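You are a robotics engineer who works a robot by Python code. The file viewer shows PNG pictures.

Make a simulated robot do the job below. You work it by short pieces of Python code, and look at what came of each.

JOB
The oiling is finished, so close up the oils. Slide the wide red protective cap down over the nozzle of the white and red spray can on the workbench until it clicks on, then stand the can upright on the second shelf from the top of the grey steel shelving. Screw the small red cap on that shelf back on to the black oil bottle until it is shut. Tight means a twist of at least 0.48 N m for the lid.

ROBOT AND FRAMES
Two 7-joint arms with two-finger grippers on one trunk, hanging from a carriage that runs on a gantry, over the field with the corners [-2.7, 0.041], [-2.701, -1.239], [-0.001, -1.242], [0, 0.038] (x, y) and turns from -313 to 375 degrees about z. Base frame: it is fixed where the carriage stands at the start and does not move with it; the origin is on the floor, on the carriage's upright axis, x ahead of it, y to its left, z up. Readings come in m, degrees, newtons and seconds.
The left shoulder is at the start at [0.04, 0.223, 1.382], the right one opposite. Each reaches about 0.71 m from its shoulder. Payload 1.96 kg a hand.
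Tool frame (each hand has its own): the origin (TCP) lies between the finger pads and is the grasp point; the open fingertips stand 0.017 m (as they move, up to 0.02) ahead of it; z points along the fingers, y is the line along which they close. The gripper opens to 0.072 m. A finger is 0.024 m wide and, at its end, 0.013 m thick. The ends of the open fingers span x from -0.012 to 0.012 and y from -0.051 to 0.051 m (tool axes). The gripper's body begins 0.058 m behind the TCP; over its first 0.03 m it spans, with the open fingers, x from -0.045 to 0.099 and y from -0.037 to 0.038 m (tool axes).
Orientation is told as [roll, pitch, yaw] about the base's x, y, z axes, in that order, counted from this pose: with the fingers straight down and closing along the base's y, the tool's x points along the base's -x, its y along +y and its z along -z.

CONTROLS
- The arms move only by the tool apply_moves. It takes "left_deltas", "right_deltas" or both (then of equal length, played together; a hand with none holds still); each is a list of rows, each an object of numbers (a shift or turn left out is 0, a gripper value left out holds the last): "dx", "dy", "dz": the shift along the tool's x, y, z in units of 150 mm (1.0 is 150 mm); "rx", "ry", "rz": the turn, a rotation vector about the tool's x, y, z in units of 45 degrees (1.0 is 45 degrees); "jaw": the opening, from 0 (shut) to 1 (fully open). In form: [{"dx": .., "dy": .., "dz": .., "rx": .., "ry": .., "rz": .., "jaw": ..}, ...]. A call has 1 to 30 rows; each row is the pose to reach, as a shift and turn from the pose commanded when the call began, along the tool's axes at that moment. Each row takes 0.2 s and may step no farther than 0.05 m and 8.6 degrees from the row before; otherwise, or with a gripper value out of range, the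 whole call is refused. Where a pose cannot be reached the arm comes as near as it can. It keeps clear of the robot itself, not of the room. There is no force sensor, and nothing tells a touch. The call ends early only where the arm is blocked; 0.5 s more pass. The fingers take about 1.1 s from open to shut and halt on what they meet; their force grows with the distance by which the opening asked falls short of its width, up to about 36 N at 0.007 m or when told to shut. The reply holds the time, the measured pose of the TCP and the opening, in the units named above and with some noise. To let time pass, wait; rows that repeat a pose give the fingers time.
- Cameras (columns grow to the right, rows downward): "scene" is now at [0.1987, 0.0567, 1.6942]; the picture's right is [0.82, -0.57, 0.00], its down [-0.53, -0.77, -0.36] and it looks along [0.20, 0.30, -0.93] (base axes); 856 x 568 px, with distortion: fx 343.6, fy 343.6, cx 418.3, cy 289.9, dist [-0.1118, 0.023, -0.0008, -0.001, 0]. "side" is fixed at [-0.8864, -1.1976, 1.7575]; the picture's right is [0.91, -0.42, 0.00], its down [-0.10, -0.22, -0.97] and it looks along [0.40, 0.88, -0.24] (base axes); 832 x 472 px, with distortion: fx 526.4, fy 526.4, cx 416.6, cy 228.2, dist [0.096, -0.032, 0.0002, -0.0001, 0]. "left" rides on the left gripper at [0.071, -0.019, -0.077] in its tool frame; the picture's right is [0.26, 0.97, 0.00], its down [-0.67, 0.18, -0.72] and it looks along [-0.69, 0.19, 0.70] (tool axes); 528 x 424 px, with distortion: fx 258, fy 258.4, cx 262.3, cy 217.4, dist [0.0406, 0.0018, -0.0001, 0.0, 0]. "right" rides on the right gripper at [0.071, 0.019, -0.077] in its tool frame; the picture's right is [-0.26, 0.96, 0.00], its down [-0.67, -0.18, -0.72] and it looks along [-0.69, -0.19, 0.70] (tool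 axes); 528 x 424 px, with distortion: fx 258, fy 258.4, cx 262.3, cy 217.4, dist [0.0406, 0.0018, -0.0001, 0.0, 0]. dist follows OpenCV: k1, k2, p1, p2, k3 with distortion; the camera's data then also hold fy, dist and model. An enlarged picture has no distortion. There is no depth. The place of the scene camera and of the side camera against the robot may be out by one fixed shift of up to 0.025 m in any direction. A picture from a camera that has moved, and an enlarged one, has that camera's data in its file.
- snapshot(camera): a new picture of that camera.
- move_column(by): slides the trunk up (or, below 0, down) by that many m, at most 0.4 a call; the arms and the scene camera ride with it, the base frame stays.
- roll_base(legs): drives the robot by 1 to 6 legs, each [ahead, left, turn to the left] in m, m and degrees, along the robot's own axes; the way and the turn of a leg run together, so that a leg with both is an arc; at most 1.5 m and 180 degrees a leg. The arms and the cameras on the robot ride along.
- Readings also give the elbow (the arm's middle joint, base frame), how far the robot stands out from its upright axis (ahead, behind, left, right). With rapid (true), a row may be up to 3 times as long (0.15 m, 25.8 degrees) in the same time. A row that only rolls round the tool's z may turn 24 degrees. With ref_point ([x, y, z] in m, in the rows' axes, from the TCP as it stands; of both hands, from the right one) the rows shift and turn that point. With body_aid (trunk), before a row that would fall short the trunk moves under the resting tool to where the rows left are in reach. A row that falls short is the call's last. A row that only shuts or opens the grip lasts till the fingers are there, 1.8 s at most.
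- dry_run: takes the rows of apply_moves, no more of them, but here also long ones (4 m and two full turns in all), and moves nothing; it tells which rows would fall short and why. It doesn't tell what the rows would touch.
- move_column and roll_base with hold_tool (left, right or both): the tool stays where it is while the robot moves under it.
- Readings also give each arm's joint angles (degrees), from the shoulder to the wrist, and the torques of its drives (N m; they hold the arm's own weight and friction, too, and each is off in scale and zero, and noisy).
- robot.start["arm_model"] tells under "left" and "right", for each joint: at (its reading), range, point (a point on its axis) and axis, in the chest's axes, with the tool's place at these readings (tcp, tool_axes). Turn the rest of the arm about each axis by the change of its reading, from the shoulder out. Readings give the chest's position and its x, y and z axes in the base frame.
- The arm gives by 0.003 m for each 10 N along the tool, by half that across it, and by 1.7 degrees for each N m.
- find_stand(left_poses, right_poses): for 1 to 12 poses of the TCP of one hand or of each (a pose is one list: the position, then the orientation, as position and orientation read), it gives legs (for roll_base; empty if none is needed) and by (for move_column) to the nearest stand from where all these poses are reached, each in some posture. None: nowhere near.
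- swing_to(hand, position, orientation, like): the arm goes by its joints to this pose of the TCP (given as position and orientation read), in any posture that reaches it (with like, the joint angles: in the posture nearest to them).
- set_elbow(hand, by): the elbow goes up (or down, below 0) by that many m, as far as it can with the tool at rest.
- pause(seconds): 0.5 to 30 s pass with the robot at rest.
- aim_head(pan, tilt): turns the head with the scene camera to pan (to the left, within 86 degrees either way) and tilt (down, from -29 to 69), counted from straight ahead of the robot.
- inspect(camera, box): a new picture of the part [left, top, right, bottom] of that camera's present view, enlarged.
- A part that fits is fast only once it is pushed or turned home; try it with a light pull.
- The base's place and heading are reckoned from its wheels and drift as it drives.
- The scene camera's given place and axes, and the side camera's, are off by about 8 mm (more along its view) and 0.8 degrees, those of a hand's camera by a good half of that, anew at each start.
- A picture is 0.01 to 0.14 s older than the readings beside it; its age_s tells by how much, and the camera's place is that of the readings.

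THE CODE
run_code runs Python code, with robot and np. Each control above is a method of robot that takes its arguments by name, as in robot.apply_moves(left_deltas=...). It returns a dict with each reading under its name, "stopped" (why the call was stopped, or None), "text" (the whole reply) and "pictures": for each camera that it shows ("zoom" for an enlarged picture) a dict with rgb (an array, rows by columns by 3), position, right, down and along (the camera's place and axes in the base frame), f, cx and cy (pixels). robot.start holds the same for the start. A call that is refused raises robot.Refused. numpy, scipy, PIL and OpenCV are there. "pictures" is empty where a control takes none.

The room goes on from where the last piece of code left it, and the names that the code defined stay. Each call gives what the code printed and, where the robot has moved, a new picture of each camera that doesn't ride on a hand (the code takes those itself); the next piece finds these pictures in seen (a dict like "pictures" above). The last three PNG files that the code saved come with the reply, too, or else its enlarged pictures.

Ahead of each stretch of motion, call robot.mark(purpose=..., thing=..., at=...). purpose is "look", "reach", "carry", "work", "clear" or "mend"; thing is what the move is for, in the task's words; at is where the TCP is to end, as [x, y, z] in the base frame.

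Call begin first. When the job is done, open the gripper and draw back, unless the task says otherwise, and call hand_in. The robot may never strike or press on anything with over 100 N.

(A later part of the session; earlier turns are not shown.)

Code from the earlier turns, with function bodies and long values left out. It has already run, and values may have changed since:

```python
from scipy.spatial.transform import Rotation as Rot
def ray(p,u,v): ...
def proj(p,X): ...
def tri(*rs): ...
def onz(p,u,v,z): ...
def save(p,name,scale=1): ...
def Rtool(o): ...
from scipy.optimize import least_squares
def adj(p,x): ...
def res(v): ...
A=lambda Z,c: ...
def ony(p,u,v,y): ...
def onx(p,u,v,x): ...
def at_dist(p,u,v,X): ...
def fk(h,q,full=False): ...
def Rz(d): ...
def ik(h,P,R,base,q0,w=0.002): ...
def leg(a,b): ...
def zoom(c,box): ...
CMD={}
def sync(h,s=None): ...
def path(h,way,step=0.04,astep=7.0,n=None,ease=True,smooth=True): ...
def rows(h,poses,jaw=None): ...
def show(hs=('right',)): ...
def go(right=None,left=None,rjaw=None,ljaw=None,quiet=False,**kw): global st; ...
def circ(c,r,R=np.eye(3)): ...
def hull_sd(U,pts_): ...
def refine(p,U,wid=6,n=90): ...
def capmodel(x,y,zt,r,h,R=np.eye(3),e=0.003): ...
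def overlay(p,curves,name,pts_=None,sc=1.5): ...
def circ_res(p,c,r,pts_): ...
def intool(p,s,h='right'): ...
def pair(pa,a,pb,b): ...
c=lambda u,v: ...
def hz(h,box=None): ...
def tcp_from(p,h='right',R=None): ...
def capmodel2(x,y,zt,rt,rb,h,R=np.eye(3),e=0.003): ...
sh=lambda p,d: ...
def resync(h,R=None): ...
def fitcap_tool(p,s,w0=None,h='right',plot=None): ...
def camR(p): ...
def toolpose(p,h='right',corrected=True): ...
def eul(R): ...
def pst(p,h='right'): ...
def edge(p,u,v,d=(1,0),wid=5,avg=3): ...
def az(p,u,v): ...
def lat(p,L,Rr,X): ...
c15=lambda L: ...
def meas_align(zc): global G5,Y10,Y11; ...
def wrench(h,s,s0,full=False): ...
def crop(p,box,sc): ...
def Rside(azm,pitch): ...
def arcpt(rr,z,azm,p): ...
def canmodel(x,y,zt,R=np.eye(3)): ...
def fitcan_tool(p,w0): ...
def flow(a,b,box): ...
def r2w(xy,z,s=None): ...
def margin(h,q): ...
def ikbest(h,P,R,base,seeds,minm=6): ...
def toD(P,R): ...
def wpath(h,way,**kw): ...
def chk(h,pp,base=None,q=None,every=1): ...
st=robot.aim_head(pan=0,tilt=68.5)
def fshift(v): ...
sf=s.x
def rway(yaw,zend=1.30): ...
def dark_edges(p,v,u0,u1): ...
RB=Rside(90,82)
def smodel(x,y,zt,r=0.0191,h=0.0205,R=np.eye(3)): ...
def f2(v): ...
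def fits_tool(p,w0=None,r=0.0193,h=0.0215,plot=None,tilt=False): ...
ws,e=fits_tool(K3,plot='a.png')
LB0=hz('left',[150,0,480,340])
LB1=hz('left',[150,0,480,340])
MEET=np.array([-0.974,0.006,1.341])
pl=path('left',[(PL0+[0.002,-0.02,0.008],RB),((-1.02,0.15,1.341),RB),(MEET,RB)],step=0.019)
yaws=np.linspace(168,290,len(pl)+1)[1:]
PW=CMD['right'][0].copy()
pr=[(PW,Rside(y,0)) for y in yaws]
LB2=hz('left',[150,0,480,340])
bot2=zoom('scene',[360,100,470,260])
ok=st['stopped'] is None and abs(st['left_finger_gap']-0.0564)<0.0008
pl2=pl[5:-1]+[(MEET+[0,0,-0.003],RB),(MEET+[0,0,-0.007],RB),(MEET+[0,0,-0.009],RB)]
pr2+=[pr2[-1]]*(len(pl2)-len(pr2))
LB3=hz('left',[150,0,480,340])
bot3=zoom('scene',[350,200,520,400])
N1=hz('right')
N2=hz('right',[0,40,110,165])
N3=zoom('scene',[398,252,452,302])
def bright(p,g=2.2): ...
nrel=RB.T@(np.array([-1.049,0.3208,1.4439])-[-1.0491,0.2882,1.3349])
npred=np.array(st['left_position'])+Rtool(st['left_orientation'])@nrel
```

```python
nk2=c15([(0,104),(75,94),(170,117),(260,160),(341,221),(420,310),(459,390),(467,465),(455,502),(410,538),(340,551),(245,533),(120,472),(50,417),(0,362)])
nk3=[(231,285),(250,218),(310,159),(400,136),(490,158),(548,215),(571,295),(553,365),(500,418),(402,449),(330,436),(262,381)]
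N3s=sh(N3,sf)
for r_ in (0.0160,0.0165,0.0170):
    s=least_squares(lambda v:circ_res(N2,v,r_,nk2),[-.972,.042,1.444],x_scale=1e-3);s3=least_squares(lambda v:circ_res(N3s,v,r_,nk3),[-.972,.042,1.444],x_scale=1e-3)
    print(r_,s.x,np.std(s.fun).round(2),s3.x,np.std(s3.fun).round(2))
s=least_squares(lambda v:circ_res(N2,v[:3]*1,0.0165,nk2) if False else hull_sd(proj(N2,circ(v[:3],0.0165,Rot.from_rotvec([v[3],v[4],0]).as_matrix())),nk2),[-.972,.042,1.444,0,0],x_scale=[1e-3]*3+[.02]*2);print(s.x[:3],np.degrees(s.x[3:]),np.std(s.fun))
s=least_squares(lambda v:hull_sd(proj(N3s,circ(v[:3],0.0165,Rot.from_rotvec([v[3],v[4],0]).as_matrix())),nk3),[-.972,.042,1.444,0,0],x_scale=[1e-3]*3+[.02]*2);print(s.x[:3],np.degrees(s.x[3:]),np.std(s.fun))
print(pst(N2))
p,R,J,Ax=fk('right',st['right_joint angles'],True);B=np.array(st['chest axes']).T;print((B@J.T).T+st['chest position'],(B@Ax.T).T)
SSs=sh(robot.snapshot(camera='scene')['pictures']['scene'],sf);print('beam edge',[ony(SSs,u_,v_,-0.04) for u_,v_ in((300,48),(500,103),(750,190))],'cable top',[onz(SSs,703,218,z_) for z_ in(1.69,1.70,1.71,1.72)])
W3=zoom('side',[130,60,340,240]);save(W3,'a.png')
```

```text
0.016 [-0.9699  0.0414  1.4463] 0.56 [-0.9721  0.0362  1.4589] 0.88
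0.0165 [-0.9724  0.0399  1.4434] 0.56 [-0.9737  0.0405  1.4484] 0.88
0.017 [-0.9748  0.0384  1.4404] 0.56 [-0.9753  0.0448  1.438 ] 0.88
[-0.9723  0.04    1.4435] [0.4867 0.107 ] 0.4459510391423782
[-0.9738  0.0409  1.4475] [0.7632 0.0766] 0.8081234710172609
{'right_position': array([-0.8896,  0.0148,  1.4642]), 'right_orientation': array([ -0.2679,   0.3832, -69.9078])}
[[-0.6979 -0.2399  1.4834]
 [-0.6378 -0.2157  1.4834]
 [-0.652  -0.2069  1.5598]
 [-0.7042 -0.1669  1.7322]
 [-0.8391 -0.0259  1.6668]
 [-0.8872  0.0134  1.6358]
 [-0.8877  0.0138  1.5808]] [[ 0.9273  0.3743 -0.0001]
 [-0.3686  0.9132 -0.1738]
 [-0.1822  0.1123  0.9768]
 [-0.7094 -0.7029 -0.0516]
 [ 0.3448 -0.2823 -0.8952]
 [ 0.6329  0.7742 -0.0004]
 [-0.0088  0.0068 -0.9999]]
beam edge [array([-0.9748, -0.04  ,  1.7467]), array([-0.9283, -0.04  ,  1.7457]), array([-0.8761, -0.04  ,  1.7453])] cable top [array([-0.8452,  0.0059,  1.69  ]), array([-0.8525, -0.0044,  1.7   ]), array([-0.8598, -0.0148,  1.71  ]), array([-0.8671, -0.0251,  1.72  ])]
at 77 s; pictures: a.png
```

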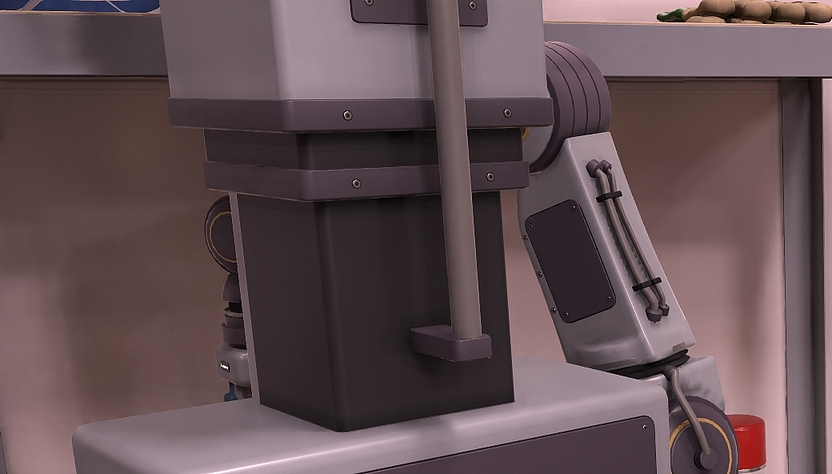

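```python
robot.mark(purpose='carry',thing='small red cap on to the black oil bottle',at=[-0.972,0.04,1.45])
NK=np.array([-0.9724,0.040,1.4435])
Pn,Rn=toolpose(N2);Rm=Rot.from_matrix([Rn,Rtool(st['right_orientation'])]).mean().as_matrix()
CMD['right']=(Pn*.5+np.array(st['right_position'])*.5,Rm)
YW=312;RN=Rside(YW,0);tg=np.r_[NK[:2],1.4725]-RN@[0.0004,-0.0009,0]
a=CMD['right'][0]
pr=[(np.r_[(a+(tg-a)*f)[:2],z],Rside(290+(YW-290)*f,0)) for f,z in((0.1,1.469),(0.3,1.4725),(0.55,1.473),(0.8,1.473),(0.95,1.4725),(1,1.4725))]
print(robot.dry_run(right_deltas=rows('right',pr))['text'])
go(right=pr);print([l for l in st['text'].split('\n') if 'allow' in l])
N4=hz('right',[190,80,330,200]);print(pst(N4));save(bright(N4),'a.png',1.5);save(hz('right'),'b.png',1.5);N5=hz('left',[170,220,330,350]);save(bright(N5),'c.png',1.5)
```

```text
every row is in reach
t 78.7 stopped None chest [-0.8297, -0.3357, 1.4835]
right [-0.9675, 0.0403, 1.4742] [0.4, -0.6, -48.4] gap 0.0387 q [155.2, -14.9, 24.5, 78.0, -6.7, -73.9, -165.0] tq [6.98, 2.1, 2.79, -6.76, -0.9, 2.54, -0.1] elbow [-0.7562, -0.1281, 1.6973] cmd [-0.9715  0.0403  1.4725]
["right joints allow a turn about the tool's z of: [360.0, 0.0]"]
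{'right_position': array([-0.9689,  0.0403,  1.4753]), 'right_orientation': array([  0.5915,  -0.5825, -48.1233])}
at 79 s; pictures: scene, side, a.png, b.png, c.png
```

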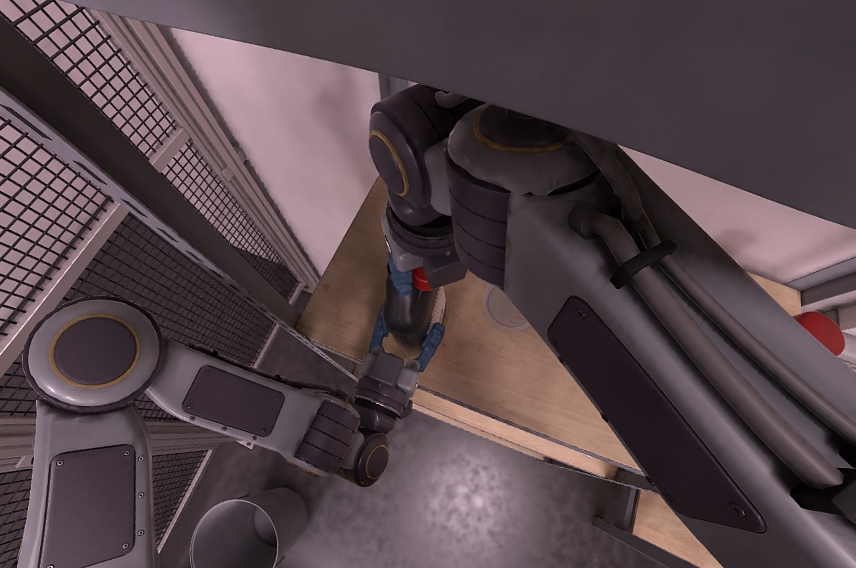

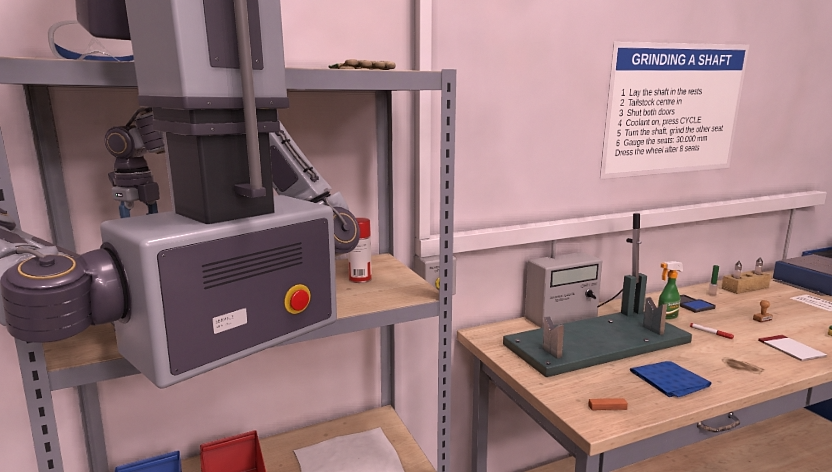

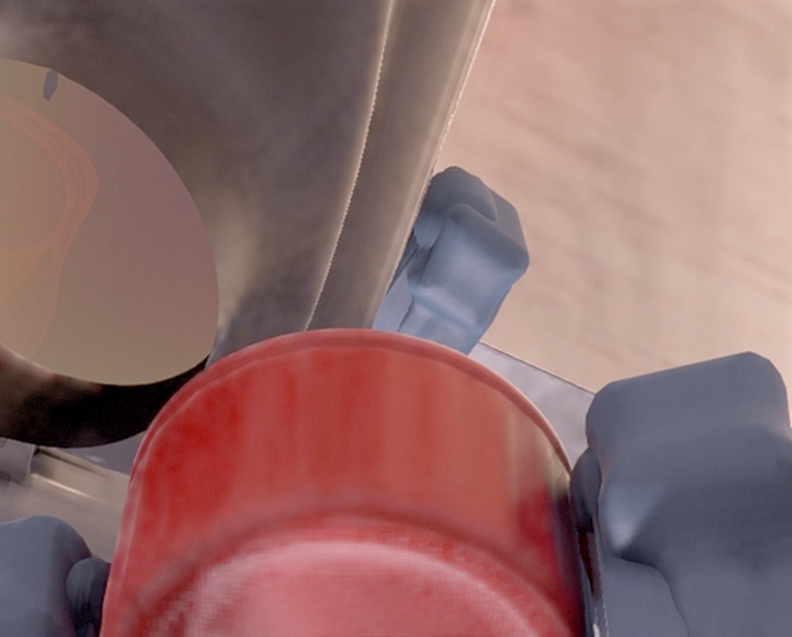

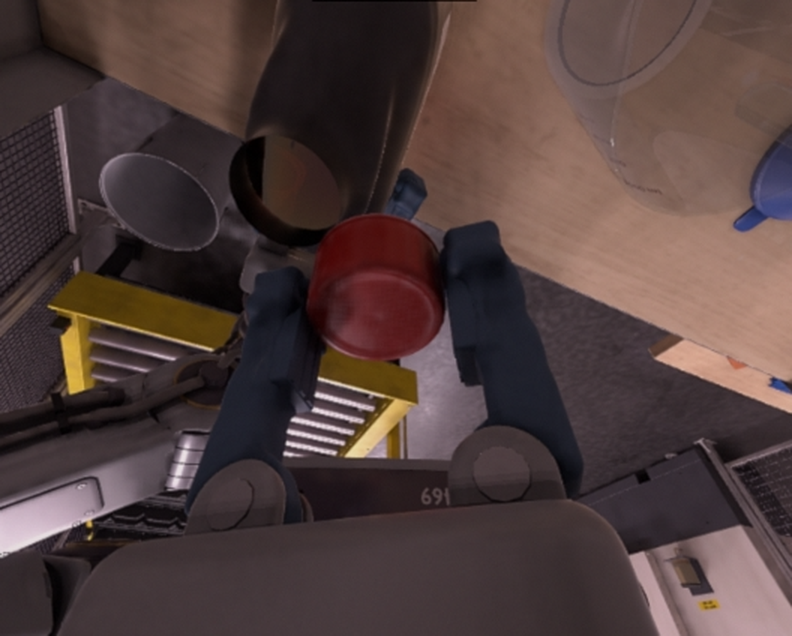

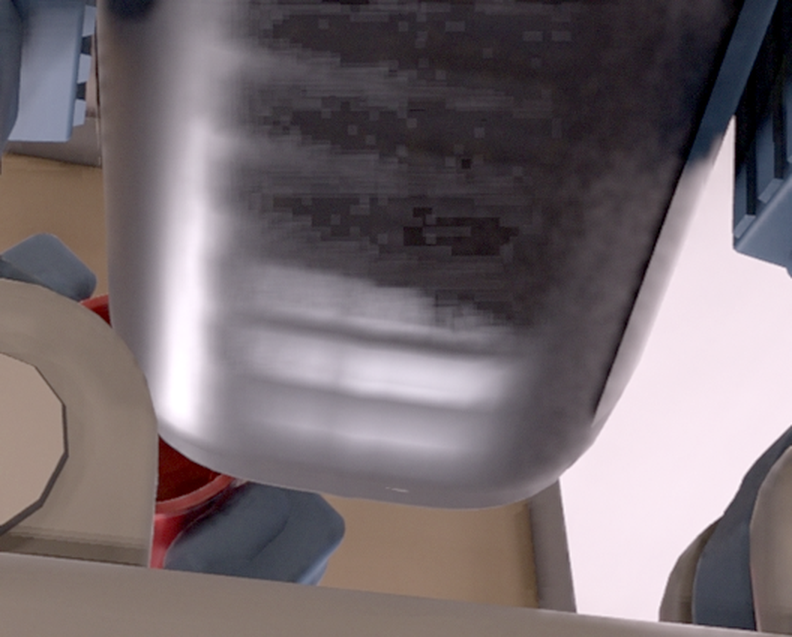

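```python
show(('left','right'));stH=st
N6=hz('right',[135,70,275,190]);save(bright(N6),'a.png',1.5)
LB4=hz('left',[150,0,480,340]);save(np.hstack([LB3['rgb'],LB4['rgb']]),'b.png')
bot4=zoom('scene',[350,230,480,400]);save(bright(bot4,1.6),'c.png')
```

```text
t 78.7 stopped None chest [-0.8297, -0.3357, 1.4835]
left [-0.9793, 0.0081, 1.3335] [-16.9, -82.2, 108.5] gap 0.0584 q [105.2, 12.2, 52.8, 132.7, 22.6, 93.1, -29.4] tq [5.61, -8.01, 6.98, 3.35, -0.19, -1.18, -1.73] elbow [-1.1784, -0.1601, 1.5358] cmd [-0.974  0.006  1.332]
right [-0.9675, 0.0403, 1.4742] [0.4, -0.6, -48.4] gap 0.0387 q [155.2, -14.9, 24.5, 78.0, -6.7, -73.9, -165.0] tq [6.98, 2.1, 2.79, -6.76, -0.9, 2.54, -0.1] elbow [-0.7562, -0.1281, 1.6973] cmd [-0.9715  0.0403  1.4725]
at 79 s; pictures: a.png, b.png, c.png
```

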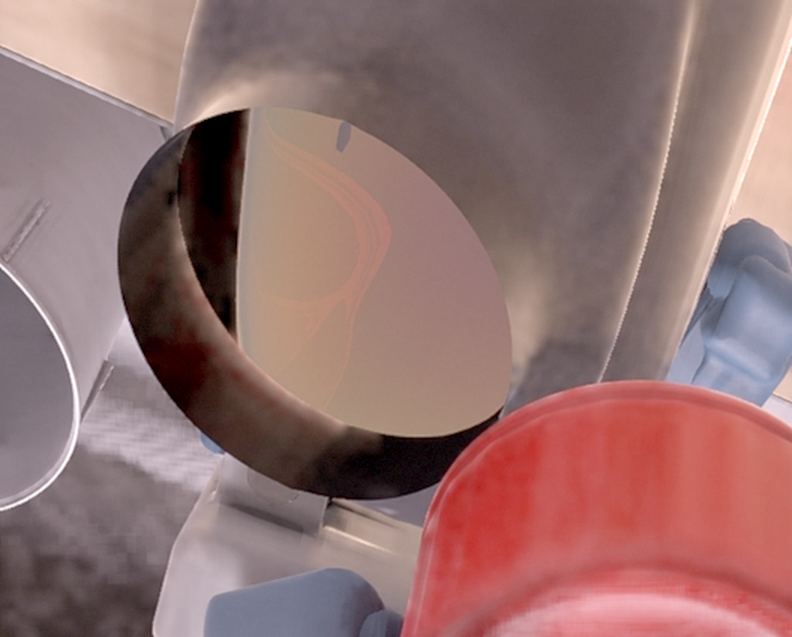

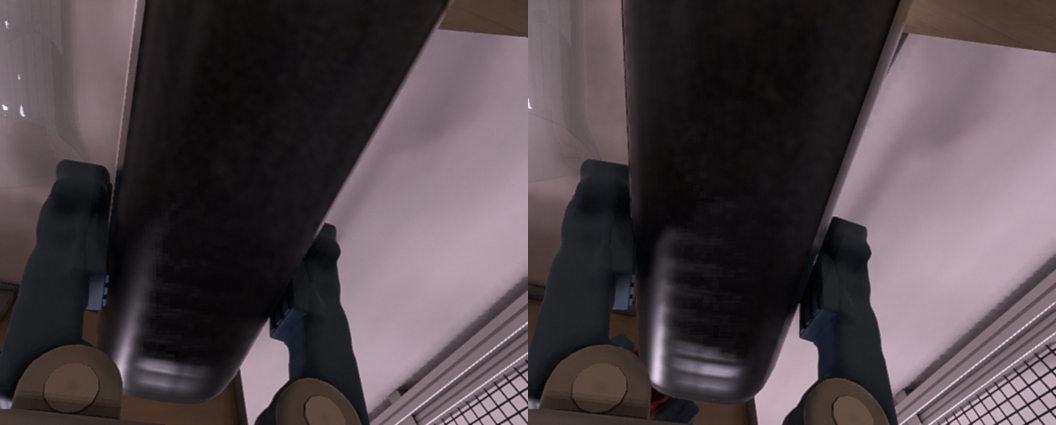

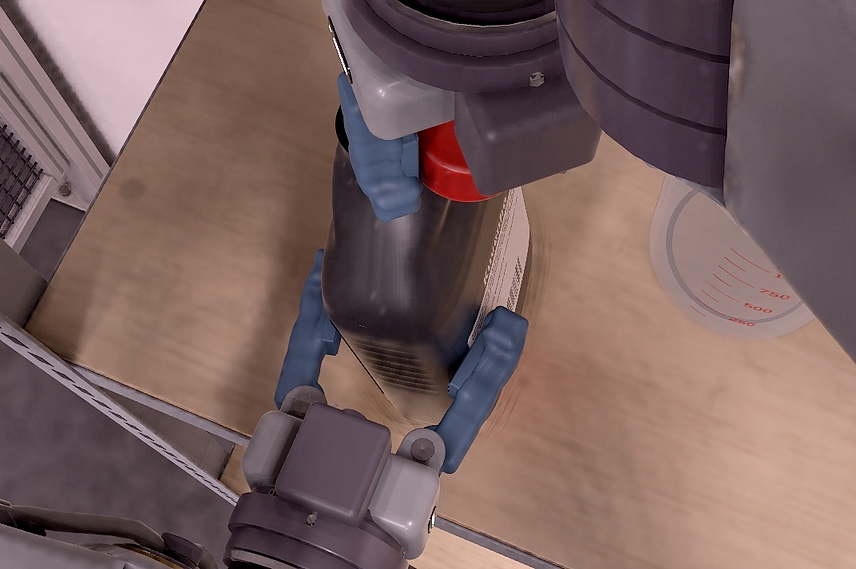

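```python
nk6=c15([(118,262),(130,185),(185,128),(255,107),(345,121),(430,175),(490,255),(512,350),(502,410),(435,486),(370,499),(290,487),(200,428),(140,345)])
fn=lambda v:hull_sd(proj(N6,circ(v[:3],0.0165,Rot.from_rotvec([v[3],v[4],0]).as_matrix())),nk6)
s=least_squares(fn,[-1.0,.045,1.445,0,-0.15],x_scale=[1e-3]*3+[.02]*2);print(s.x[:3],np.degrees(s.x[3:]),np.std(s.fun))
Pn,Rn=toolpose(N6);cb=Pn+Rn@[0.0004,-0.0009,0.0215];print('cap bottom centre',cb)
Rb=Rot.from_rotvec([s.x[3],s.x[4],0]).as_matrix();loc=(circ(cb,0.0193,Rn)-s.x[:3])@Rb
i=np.argmin(np.hypot(loc[:,0],loc[:,1]));print('nearest cap rim point in neck frame',loc[i],np.hypot(*loc[i,:2]))
for yy in(-0.0195,-0.032):
  for xx in(-.012,.012):
    l=(Pn+Rn@[xx,yy,0.0195]-s.x[:3])@Rb;print('finger',xx,yy,l,np.hypot(*l[:2]).round(4))
K7=hz('right',[170,125,345,265]);print(fits_tool(K7,ws,tilt=True))
```

```text
[-1.0019  0.0451  1.4438] [  0.2211 -10.087 ] 0.6865737333765977
cap bottom centre [-0.9696  0.04    1.4538]
nearest cap rim point in neck frame [ 0.0148 -0.0023  0.0072] 0.014930582633030572
finger -0.012 -0.0195 [ 0.0284 -0.0267  0.0071] 0.039
finger 0.012 -0.0195 [ 0.0126 -0.0088  0.0096] 0.0154
finger -0.012 -0.032 [ 0.0193 -0.035   0.0087] 0.04
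finger 0.012 -0.032 [ 0.0034 -0.0171  0.0112] 0.0175
(array([ 0.0004, -0.0008, -0.0002,  0.0065,  0.0031]), np.float64(0.516388546204297))
at 79 s; pictures: 234_zoom.png
```

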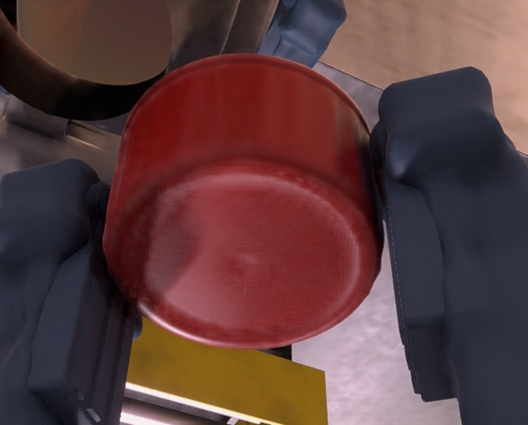

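```python
robot.mark(purpose='mend',thing='black oil bottle, tilted by the small red cap',at=[-0.918,0.034,1.4725])
a=CMD['right'][0].copy();b_=np.array([-0.918,0.034,1.4725])
pr=[(a+(b_-a)*f,RN) for f in (0.06,0.16,0.28,0.40,0.52,0.64,0.76,0.87,0.96,1.0)]
go(right=pr);show(('left',))
N7=hz('right',[0,30,200,220]);save(bright(N7),'a.png',1.5)
LB5=hz('left',[150,0,480,340]);save(np.hstack([LB3['rgb'],LB5['rgb']]),'b.png')
bot5=zoom('scene',[350,200,520,400]);save(bright(bot5,1.6),'c.png')
```

```text
t 81.0 stopped None chest [-0.8292, -0.3361, 1.4835]
right [-0.9175, 0.0337, 1.4717] [0.1, -0.1, -48.0] gap 0.0387 q [163.6, -10.5, 20.9, 92.6, -9.5, -68.2, -168.2] tq [9.0, 4.27, -0.52, -5.44, -0.08, -0.04, -0.05] elbow [-0.7285, -0.1448, 1.723] cmd [-0.918   0.034   1.4725]
t 81.0 stopped None chest [-0.8292, -0.3361, 1.4835]
left [-0.9737, 0.0068, 1.3331] [-0.1, -82.1, 90.3] gap 0.0579 q [105.7, 11.3, 52.7, 132.9, 23.5, 92.4, -30.5] tq [7.52, 0.93, 4.7, -0.3, -0.69, 1.05, -0.01] elbow [-1.1744, -0.1554, 1.5356] cmd [-0.974  0.006  1.332]
at 81 s; pictures: scene, side, a.png, b.png, c.png
```

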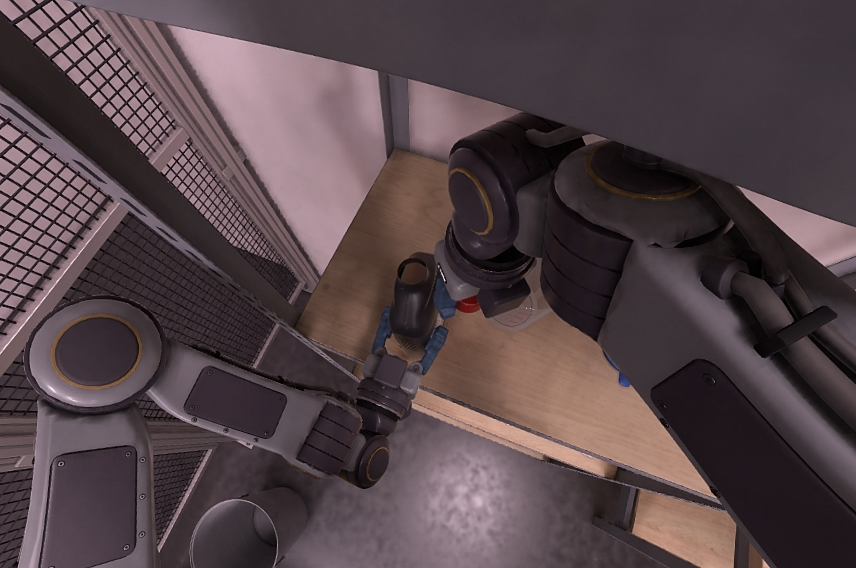

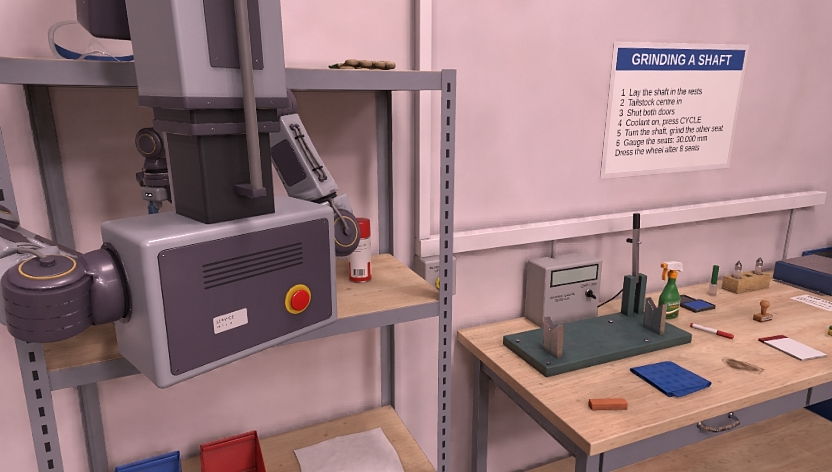

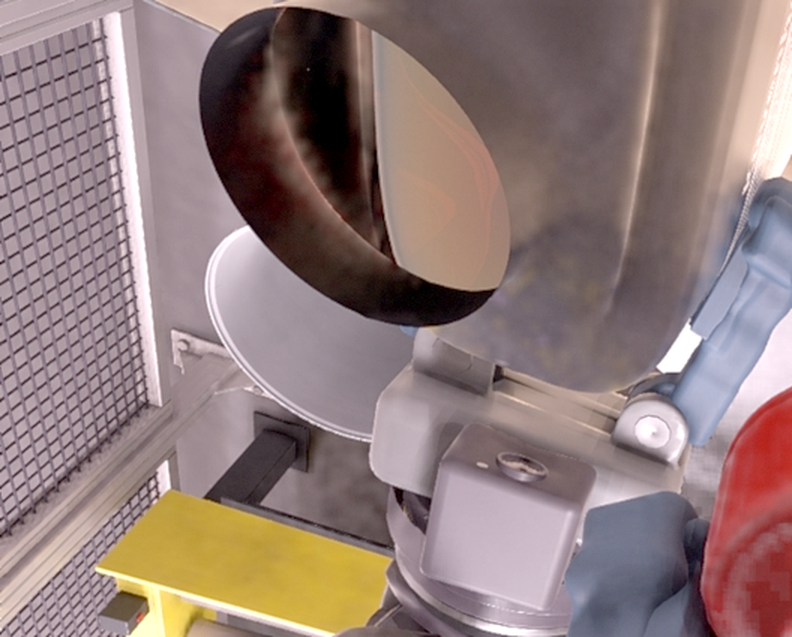

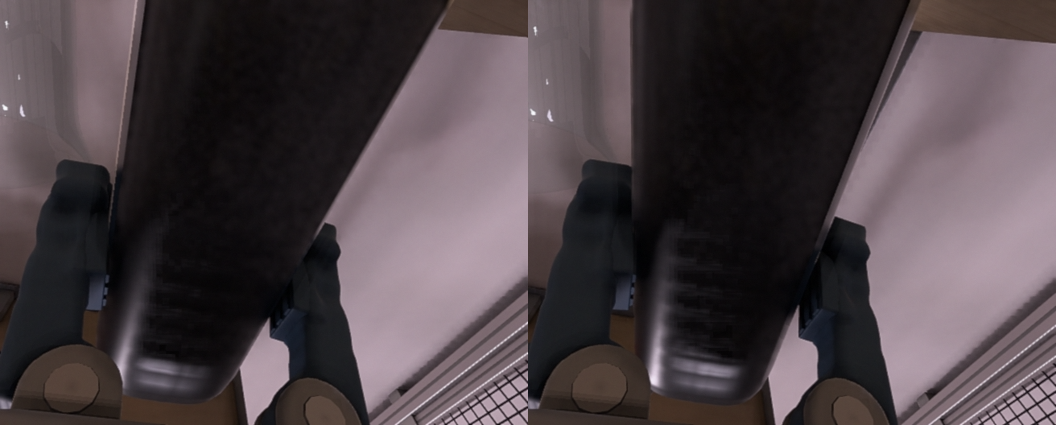

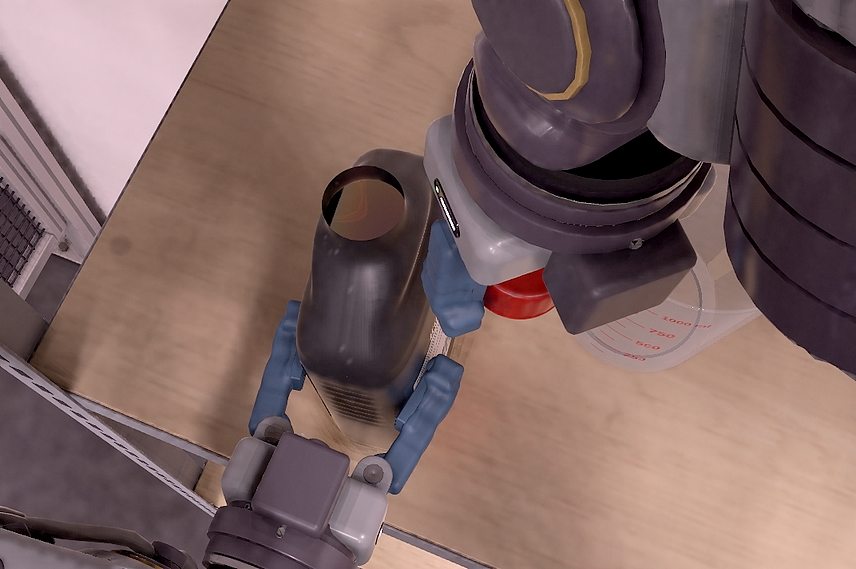

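```python
nk7=c15([(199,100),(210,45),(245,15),(290,7),(355,19),(420,62),(480,140),(509,220),(498,287),(465,316),(410,326),(340,305),(265,243),(217,170)])
fn=lambda v:hull_sd(proj(N7,circ(v[:3],0.0165,Rot.from_rotvec([v[3],v[4],0]).as_matrix())),nk7)
s=least_squares(fn,[-0.99,.045,1.445,0,-0.12],x_scale=[1e-3]*3+[.02]*2);print(s.x[:3],np.degrees(s.x[3:]),np.std(s.fun));nv=s.x.copy()
Rb=Rot.from_rotvec([nv[3],nv[4],0]).as_matrix()
print('base centre',nv[:3]+Rb@[0,0,-0.2135],'left edge',nv[:3]+Rb@[-0.024,0,-0.2135],'at grip',nv[:3]+Rb@[0,-0.033,-0.11])
W4=zoom('side',[110,65,200,145]);save(W4,'a.png')
W4c=A(W4,1)
p,R,J,Ax=fk('right',st['right_joint angles'],True);B=np.array(st['chest axes']).T;Jw=(B@J.T).T+st['chest position'];print(Jw[3:],proj(W4c,Jw[5]))
W5=zoom('scene',[520,100,800,380]);save(bright(W5,1.6),'b.png')
```

```text
[-0.9858  0.0423  1.4441] [ 0.5973 -6.1131] 0.7725720995353877
base centre [-0.9631  0.0446  1.2318] left edge [-0.9869  0.0446  1.2293] at grip [-0.9741  0.0105  1.3344]
[[-0.727  -0.1474  1.7203]
 [-0.866  -0.0039  1.6708]
 [-0.918   0.0341  1.6448]
 [-0.9179  0.0341  1.5898]] [[435.0513 457.0795]]
at 81 s; pictures: a.png, b.png
```

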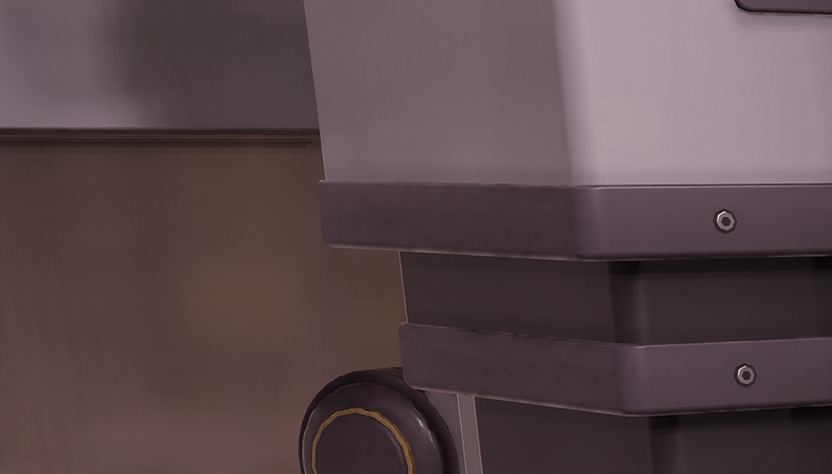

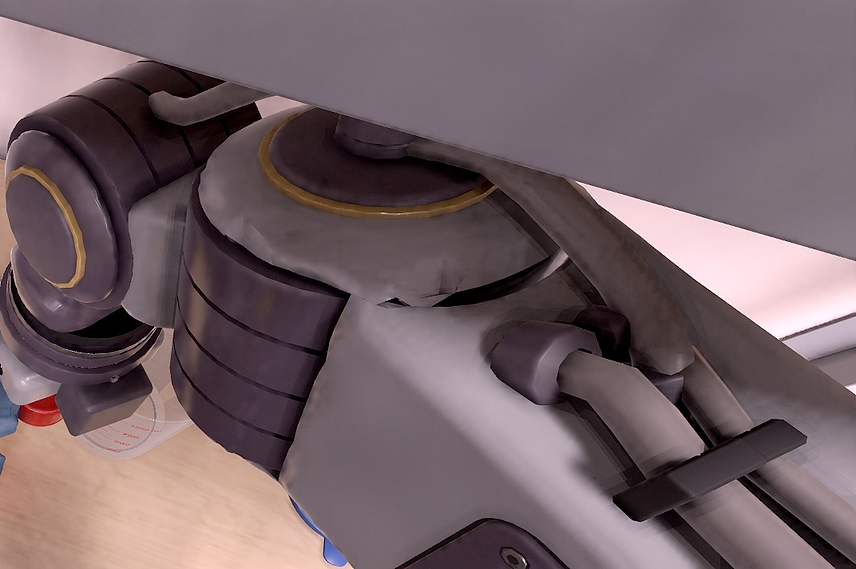

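```python
a=CMD['left'][0].copy();d=np.array([0.0112,0.003,0.0015])
pl=[(a,RB)]+[(a+d*f,RB) for f in (0.15,0.4,0.65,0.87,1,1)]
go(left=pl,ljaw=0.875)
N8=hz('right',[0,30,200,220]);save(bright(N8),'a.png',1.5)
LB6=hz('left',[150,0,480,340]);save(np.hstack([LB3['rgb'],LB6['rgb']]),'b.png')
bot6=zoom('scene',[350,200,520,400]);save(bright(bot6,1.6),'c.png')
print('beam by side cam',ony(W4c,200,130,-0.045),'wrist',at_dist(W4c,363,463,Jw[5]))
base=(*st['chest position'][:2],st['robot x, y, heading'][2],st['chest position'][2])
q=np.array(st['right_joint angles'])
for tgtz in (1.72,1.70,1.68,1.66,1.64):
    x,y,hd,cz=base;B=Rz(hd);p=B.T@(np.array([-0.94,0.04,1.49])-[x,y,cz]);Rl_=B.T@RN
    def r_(q):
        a_,b_,J,_=fk('right',q,True);return np.r_[(a_-p)*100,Rot.from_matrix(b_@Rl_.T).as_rotvec()*20,(J[3][2]+cz-tgtz)*20]
    q=least_squares(r_,q+[0,5,10,0,10,0,-5]).x;J=fk('right',q,True)[2];print(tgtz,q.round(0),((B@J.T).T+[x,y,cz])[3:5].round(3).tolist())
```

```text
t 83.5 stopped None chest [-0.8294, -0.3361, 1.4835]
left [-0.9635, 0.0097, 1.3345] [-0.2, -82.2, 90.4] gap 0.0632 q [103.0, 11.2, 55.6, 131.6, 22.4, 92.8, -34.7] tq [6.38, -0.09, 4.96, -0.09, -0.84, 0.55, -0.06] elbow [-1.1768, -0.1524, 1.527] cmd [-0.9628  0.009   1.3335]
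beam by side cam [-0.9712 -0.045   1.7538] wrist [-0.9405  0.0336  1.6437]
1.72 [ 160.  -10.   26.   84.   -0.  -73. -172.] [[-0.734, -0.134, 1.714], [-0.889, -0.003, 1.683]]
1.7 [ 152.   -6.   46.   77.   54.  -70. -209.] [[-0.736, -0.104, 1.7], [-0.925, -0.024, 1.686]]
1.68 [ 144.   -7.   56.   66.   82.  -64. -230.] [[-0.753, -0.084, 1.68], [-0.948, -0.022, 1.693]]
1.66 [ 137.   -9.   66.   54.  100.  -54. -242.] [[-0.767, -0.07, 1.66], [-0.96, -0.012, 1.704]]
1.64 [ 129.   -9.   82.   43.  112.  -35. -248.] [[-0.778, -0.058, 1.64], [-0.957, 0.004, 1.72]]
at 84 s; pictures: scene, side, a.png, b.png, c.png
```

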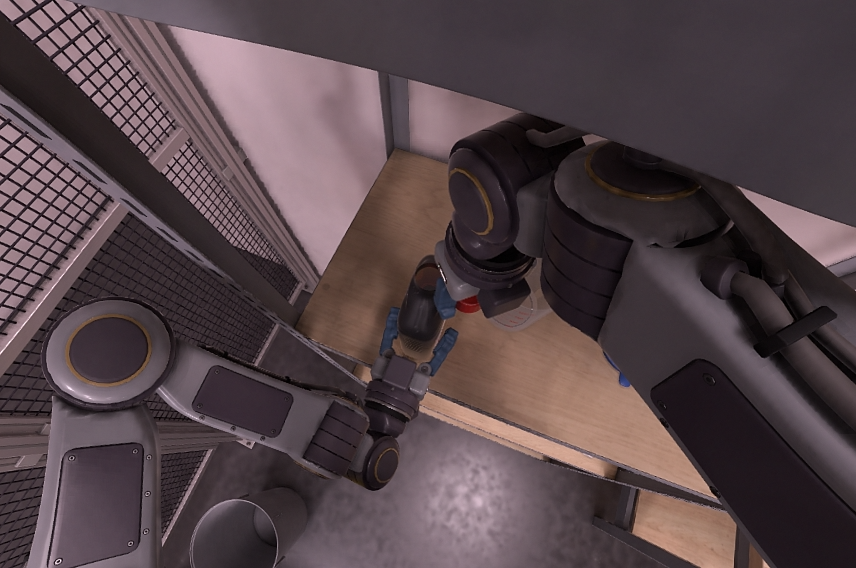

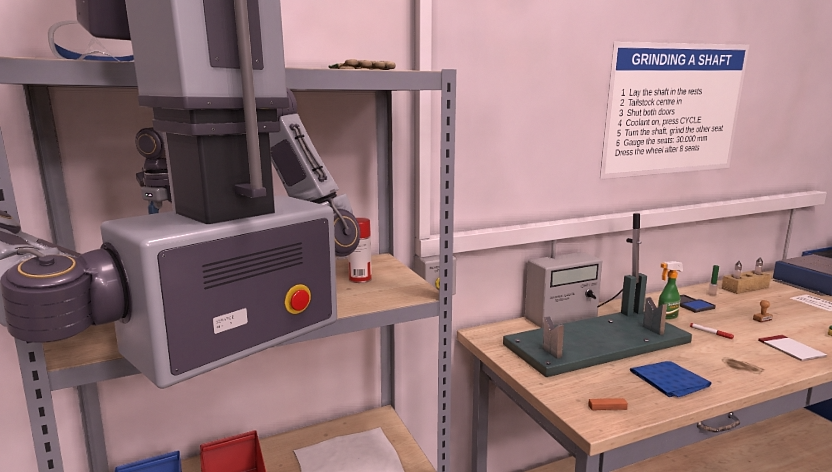

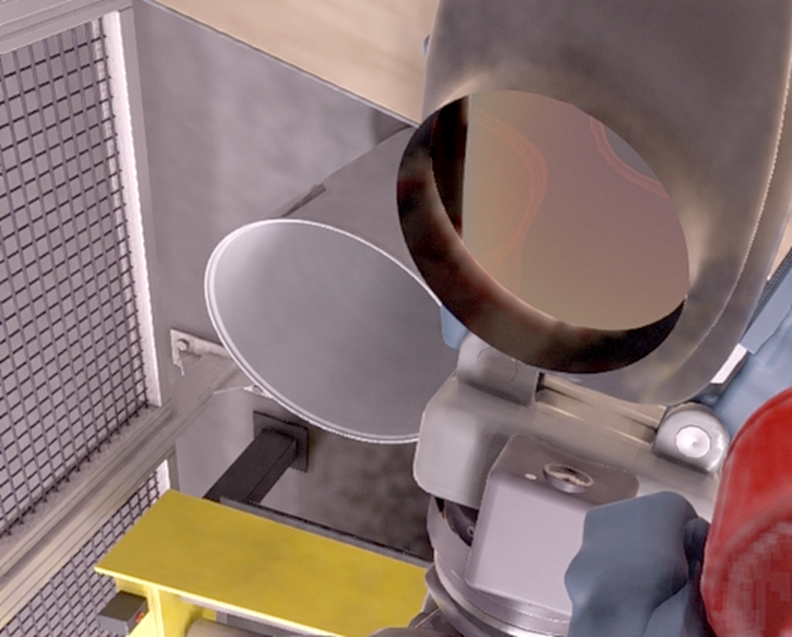

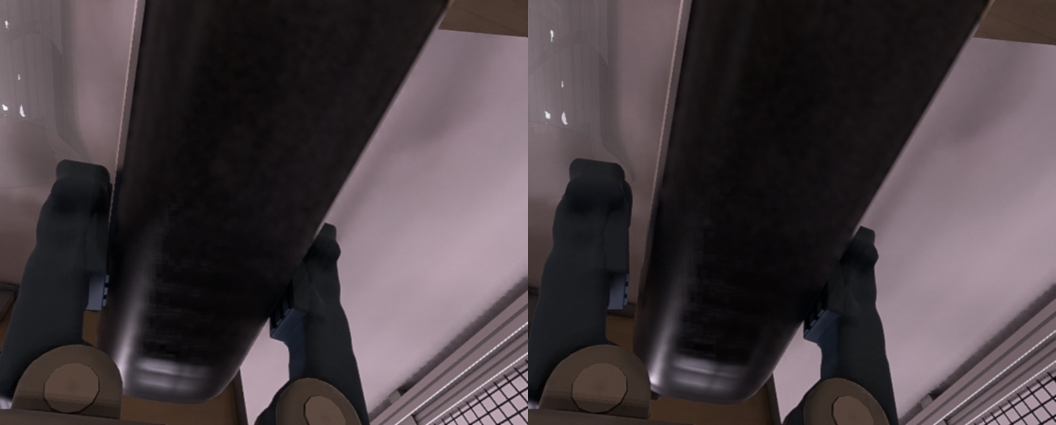

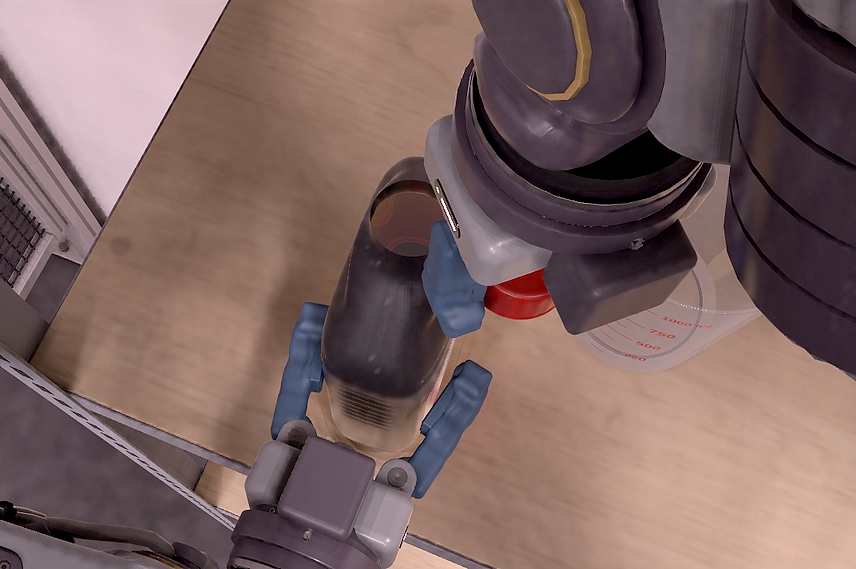

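```python
def fitneck(p,v0,plot=None,tilt=True,wid=8):
    v=np.r_[v0,0,0];mod=lambda v:circ(v[:3],0.0165,Rot.from_rotvec([v[3],v[4],0]).as_matrix());pb=dict(p,rgb=bright(p))
    for it in range(4):
        E=refine(pb,proj(p,mod(v)),wid if it==0 else 3,n=120)
        s=least_squares(lambda v:np.r_[hull_sd(proj(p,mod(v)),E),v[3:]*(3 if tilt else 1e4)],v,loss='cauchy',x_scale=[1e-3]*3+[.02]*2);v=s.x
    if plot: overlay(pb,[mod(v)],plot,E)
    return v,np.median(np.abs(s.fun))
nk8=c15([(397,195),(410,140),(450,102),(505,89),(570,103),(640,153),(680,220),(689,275),(670,325),(630,360),(580,373),(520,360),(445,305),(410,250)])
s=least_squares(lambda v:hull_sd(proj(N8,circ(v[:3],0.0165,Rot.from_rotvec([v[3],v[4],0]).as_matrix())),nk8),[-0.966,.045,1.444,0,0],x_scale=[1e-3]*3+[.02]*2);print(s.x[:3],np.degrees(s.x[3:]),np.std(s.fun));NK=s.x[:3].copy()
a=CMD['left'][0].copy();tl=a+[-0.002,0.001,0]
ar=CMD['right'][0].copy()
pr=[(np.array(p),Rside(y,0)) for p,y in(((-0.919,0.036,1.476),311),((-0.921,0.040,1.483),310),((-0.924,0.043,1.488),309),((-0.929,0.045,1.490),308),((-0.935,0.045,1.490),308),((-0.938,0.045,1.490),308))]
print(robot.dry_run(right_deltas=rows('right',pr))['text'])
go(left=[(tl,RB),(tl,RB)],ljaw=[0.85,0.0])
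robot.mark(purpose='carry',thing='small red cap on to the black oil bottle',at=[NK[0],NK[1],1.47])
go(right=pr);show(('left',))
N9=hz('right',[70,20,260,190]);v,e=fitneck(N9,NK,plot='a.png',wid=12);print(v[:3],np.degrees(v[3:]),e,pst(N9))
```

```text
[-0.9663  0.0433  1.4415] [-1.64    1.1433] 0.5866803075878377
every row is in reach
t 84.8 stopped None chest [-0.8292, -0.3361, 1.4835]
left [-0.964, 0.0105, 1.3339] [-0.6, -82.2, 90.8] gap 0.0565 q [103.8, 11.1, 55.0, 131.4, 22.6, 92.2, -33.6] tq [6.49, 1.62, 4.15, -0.31, -0.7, 0.66, -0.04] elbow [-1.1736, -0.1549, 1.5292] cmd [-0.9648  0.01    1.3335]
t 86.6 stopped None chest [-0.8293, -0.336, 1.4835]
right [-0.937, 0.0446, 1.4891] [0.1, -0.2, -51.8] gap 0.0387 q [159.6, -11.3, 22.1, 83.1, -8.0, -73.9, -163.9] tq [9.03, 3.64, -0.45, -5.97, -0.08, -0.08, -0.05] elbow [-0.7369, -0.1344, 1.7108] cmd [-0.938  0.045  1.49 ]
t 86.6 stopped None chest [-0.8293, -0.336, 1.4835]
left [-0.9641, 0.0106, 1.3339] [-0.6, -82.2, 90.7] gap 0.0565 q [103.7, 11.2, 55.1, 131.4, 22.5, 92.3, -33.8] tq [6.84, 0.44, 4.25, 0.25, -0.81, 0.78, 0.12] elbow [-1.1736, -0.1549, 1.5292] cmd [-0.9648  0.01    1.3335]
[-0.9664  0.0445  1.4421] [-0.6338  0.2983] 0.24169757184247942 {'right_position': array([-0.9392,  0.0441,  1.4897]), 'right_orientation': array([  0.1088,  -0.322 , -51.793 ])}
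at 87 s; pictures: scene, side, a.png
```

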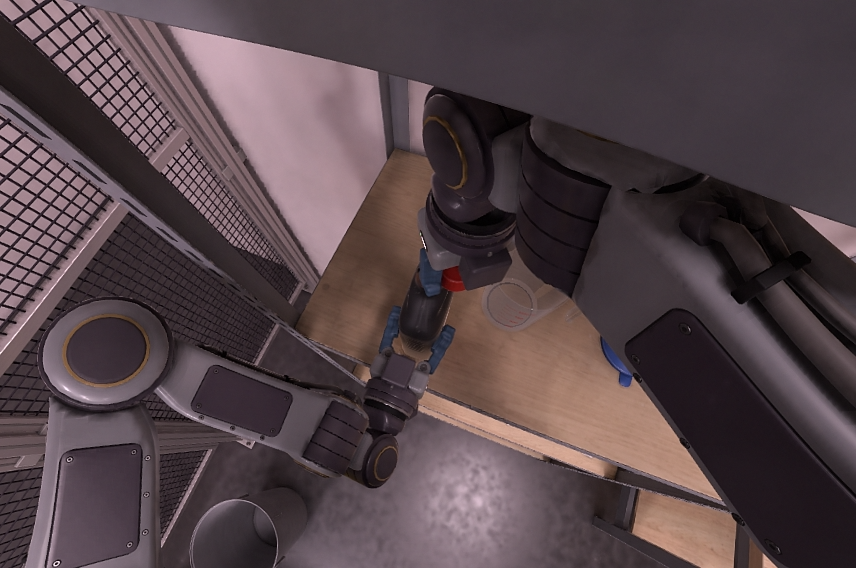

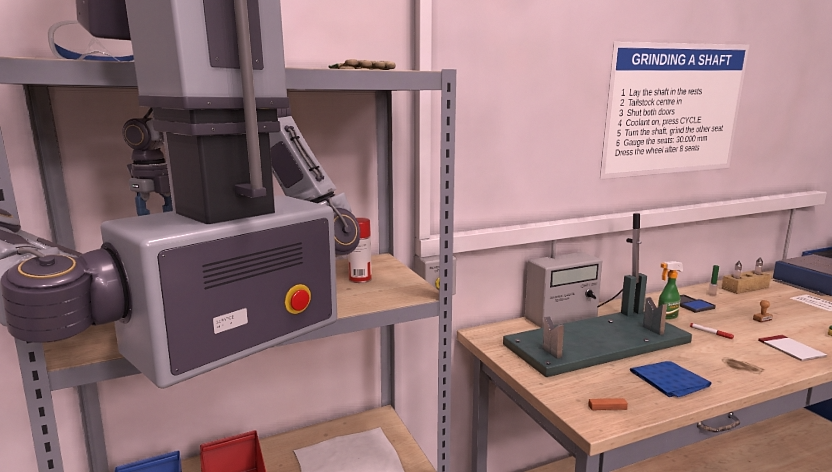

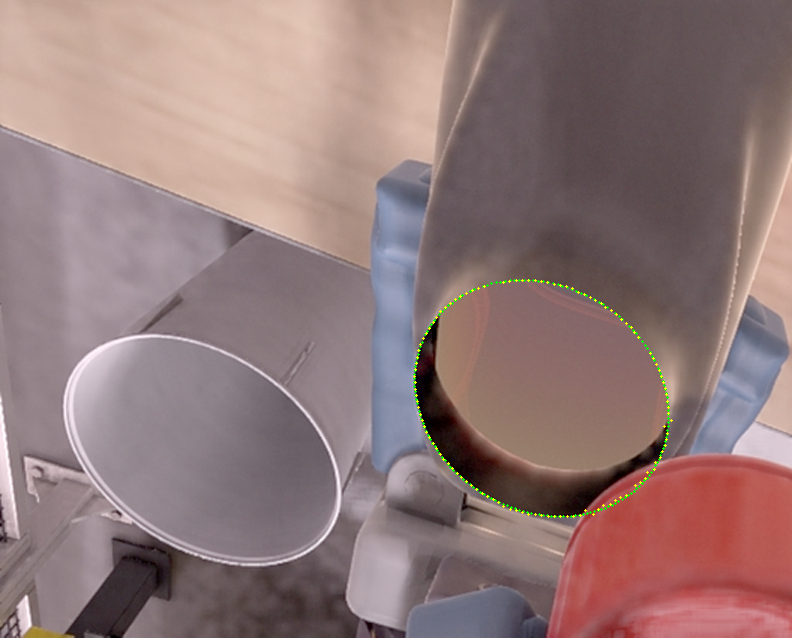

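```python
NK=v[:3].copy();YW=308;RN=Rside(YW,0)
Pn,Rn=toolpose(N9);CMD['right']=(0.5*(Pn+st['right_position']),Rot.from_matrix([Rn,Rtool(st['right_orientation']),RN]).mean().as_matrix())
tg=np.r_[NK[:2],1.4885]-RN@[0.0004,-0.0009,0];a=CMD['right'][0]
go(right=[(a+(tg-a)*f,RN) for f in (0.2,0.55,0.85,1,1)]);show(('left',));stI=st
N10=hz('right',[195,70,325,180]);v,e=fitneck(N10,NK,plot='a.png',wid=8,tilt=False);Pn,Rn=toolpose(N10);print(v[:3],e,Pn,eul(Rn),'neck in tool',Rn.T@(v[:3]-Pn))
save(bright(zoom('scene',[390,240,470,330]),1.6),'b.png');save(zoom('side',[100,150,180,230]),'c.png')
```

```text
t 87.9 stopped None chest [-0.8293, -0.336, 1.4835]
right [-0.9653, 0.0447, 1.49] [0.1, -0.2, -52.3] gap 0.0387 q [155.3, -13.9, 23.8, 75.7, -7.2, -76.3, -161.3] tq [9.48, 4.24, -0.1, -6.04, -0.01, 0.06, 0.01] elbow [-0.7539, -0.1239, 1.6981] cmd [-0.9655  0.0447  1.4885]
t 87.9 stopped None chest [-0.8293, -0.336, 1.4835]
left [-0.964, 0.0106, 1.3339] [-0.3, -82.2, 90.4] gap 0.0565 q [103.7, 11.2, 55.1, 131.4, 22.5, 92.3, -33.8] tq [6.47, 1.68, 4.81, 0.15, -0.79, 0.71, -0.17] elbow [-1.1736, -0.1549, 1.5292] cmd [-0.9648  0.01    1.3335]
[-0.9658  0.0443  1.4423] 0.1993542760676661 [-0.9646  0.0452  1.4889] [  0.096  -0.309 -52.299] neck in tool [ 0.0003 -0.0015  0.0466]
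at 88 s; pictures: scene, side, a.png, b.png, c.png
```

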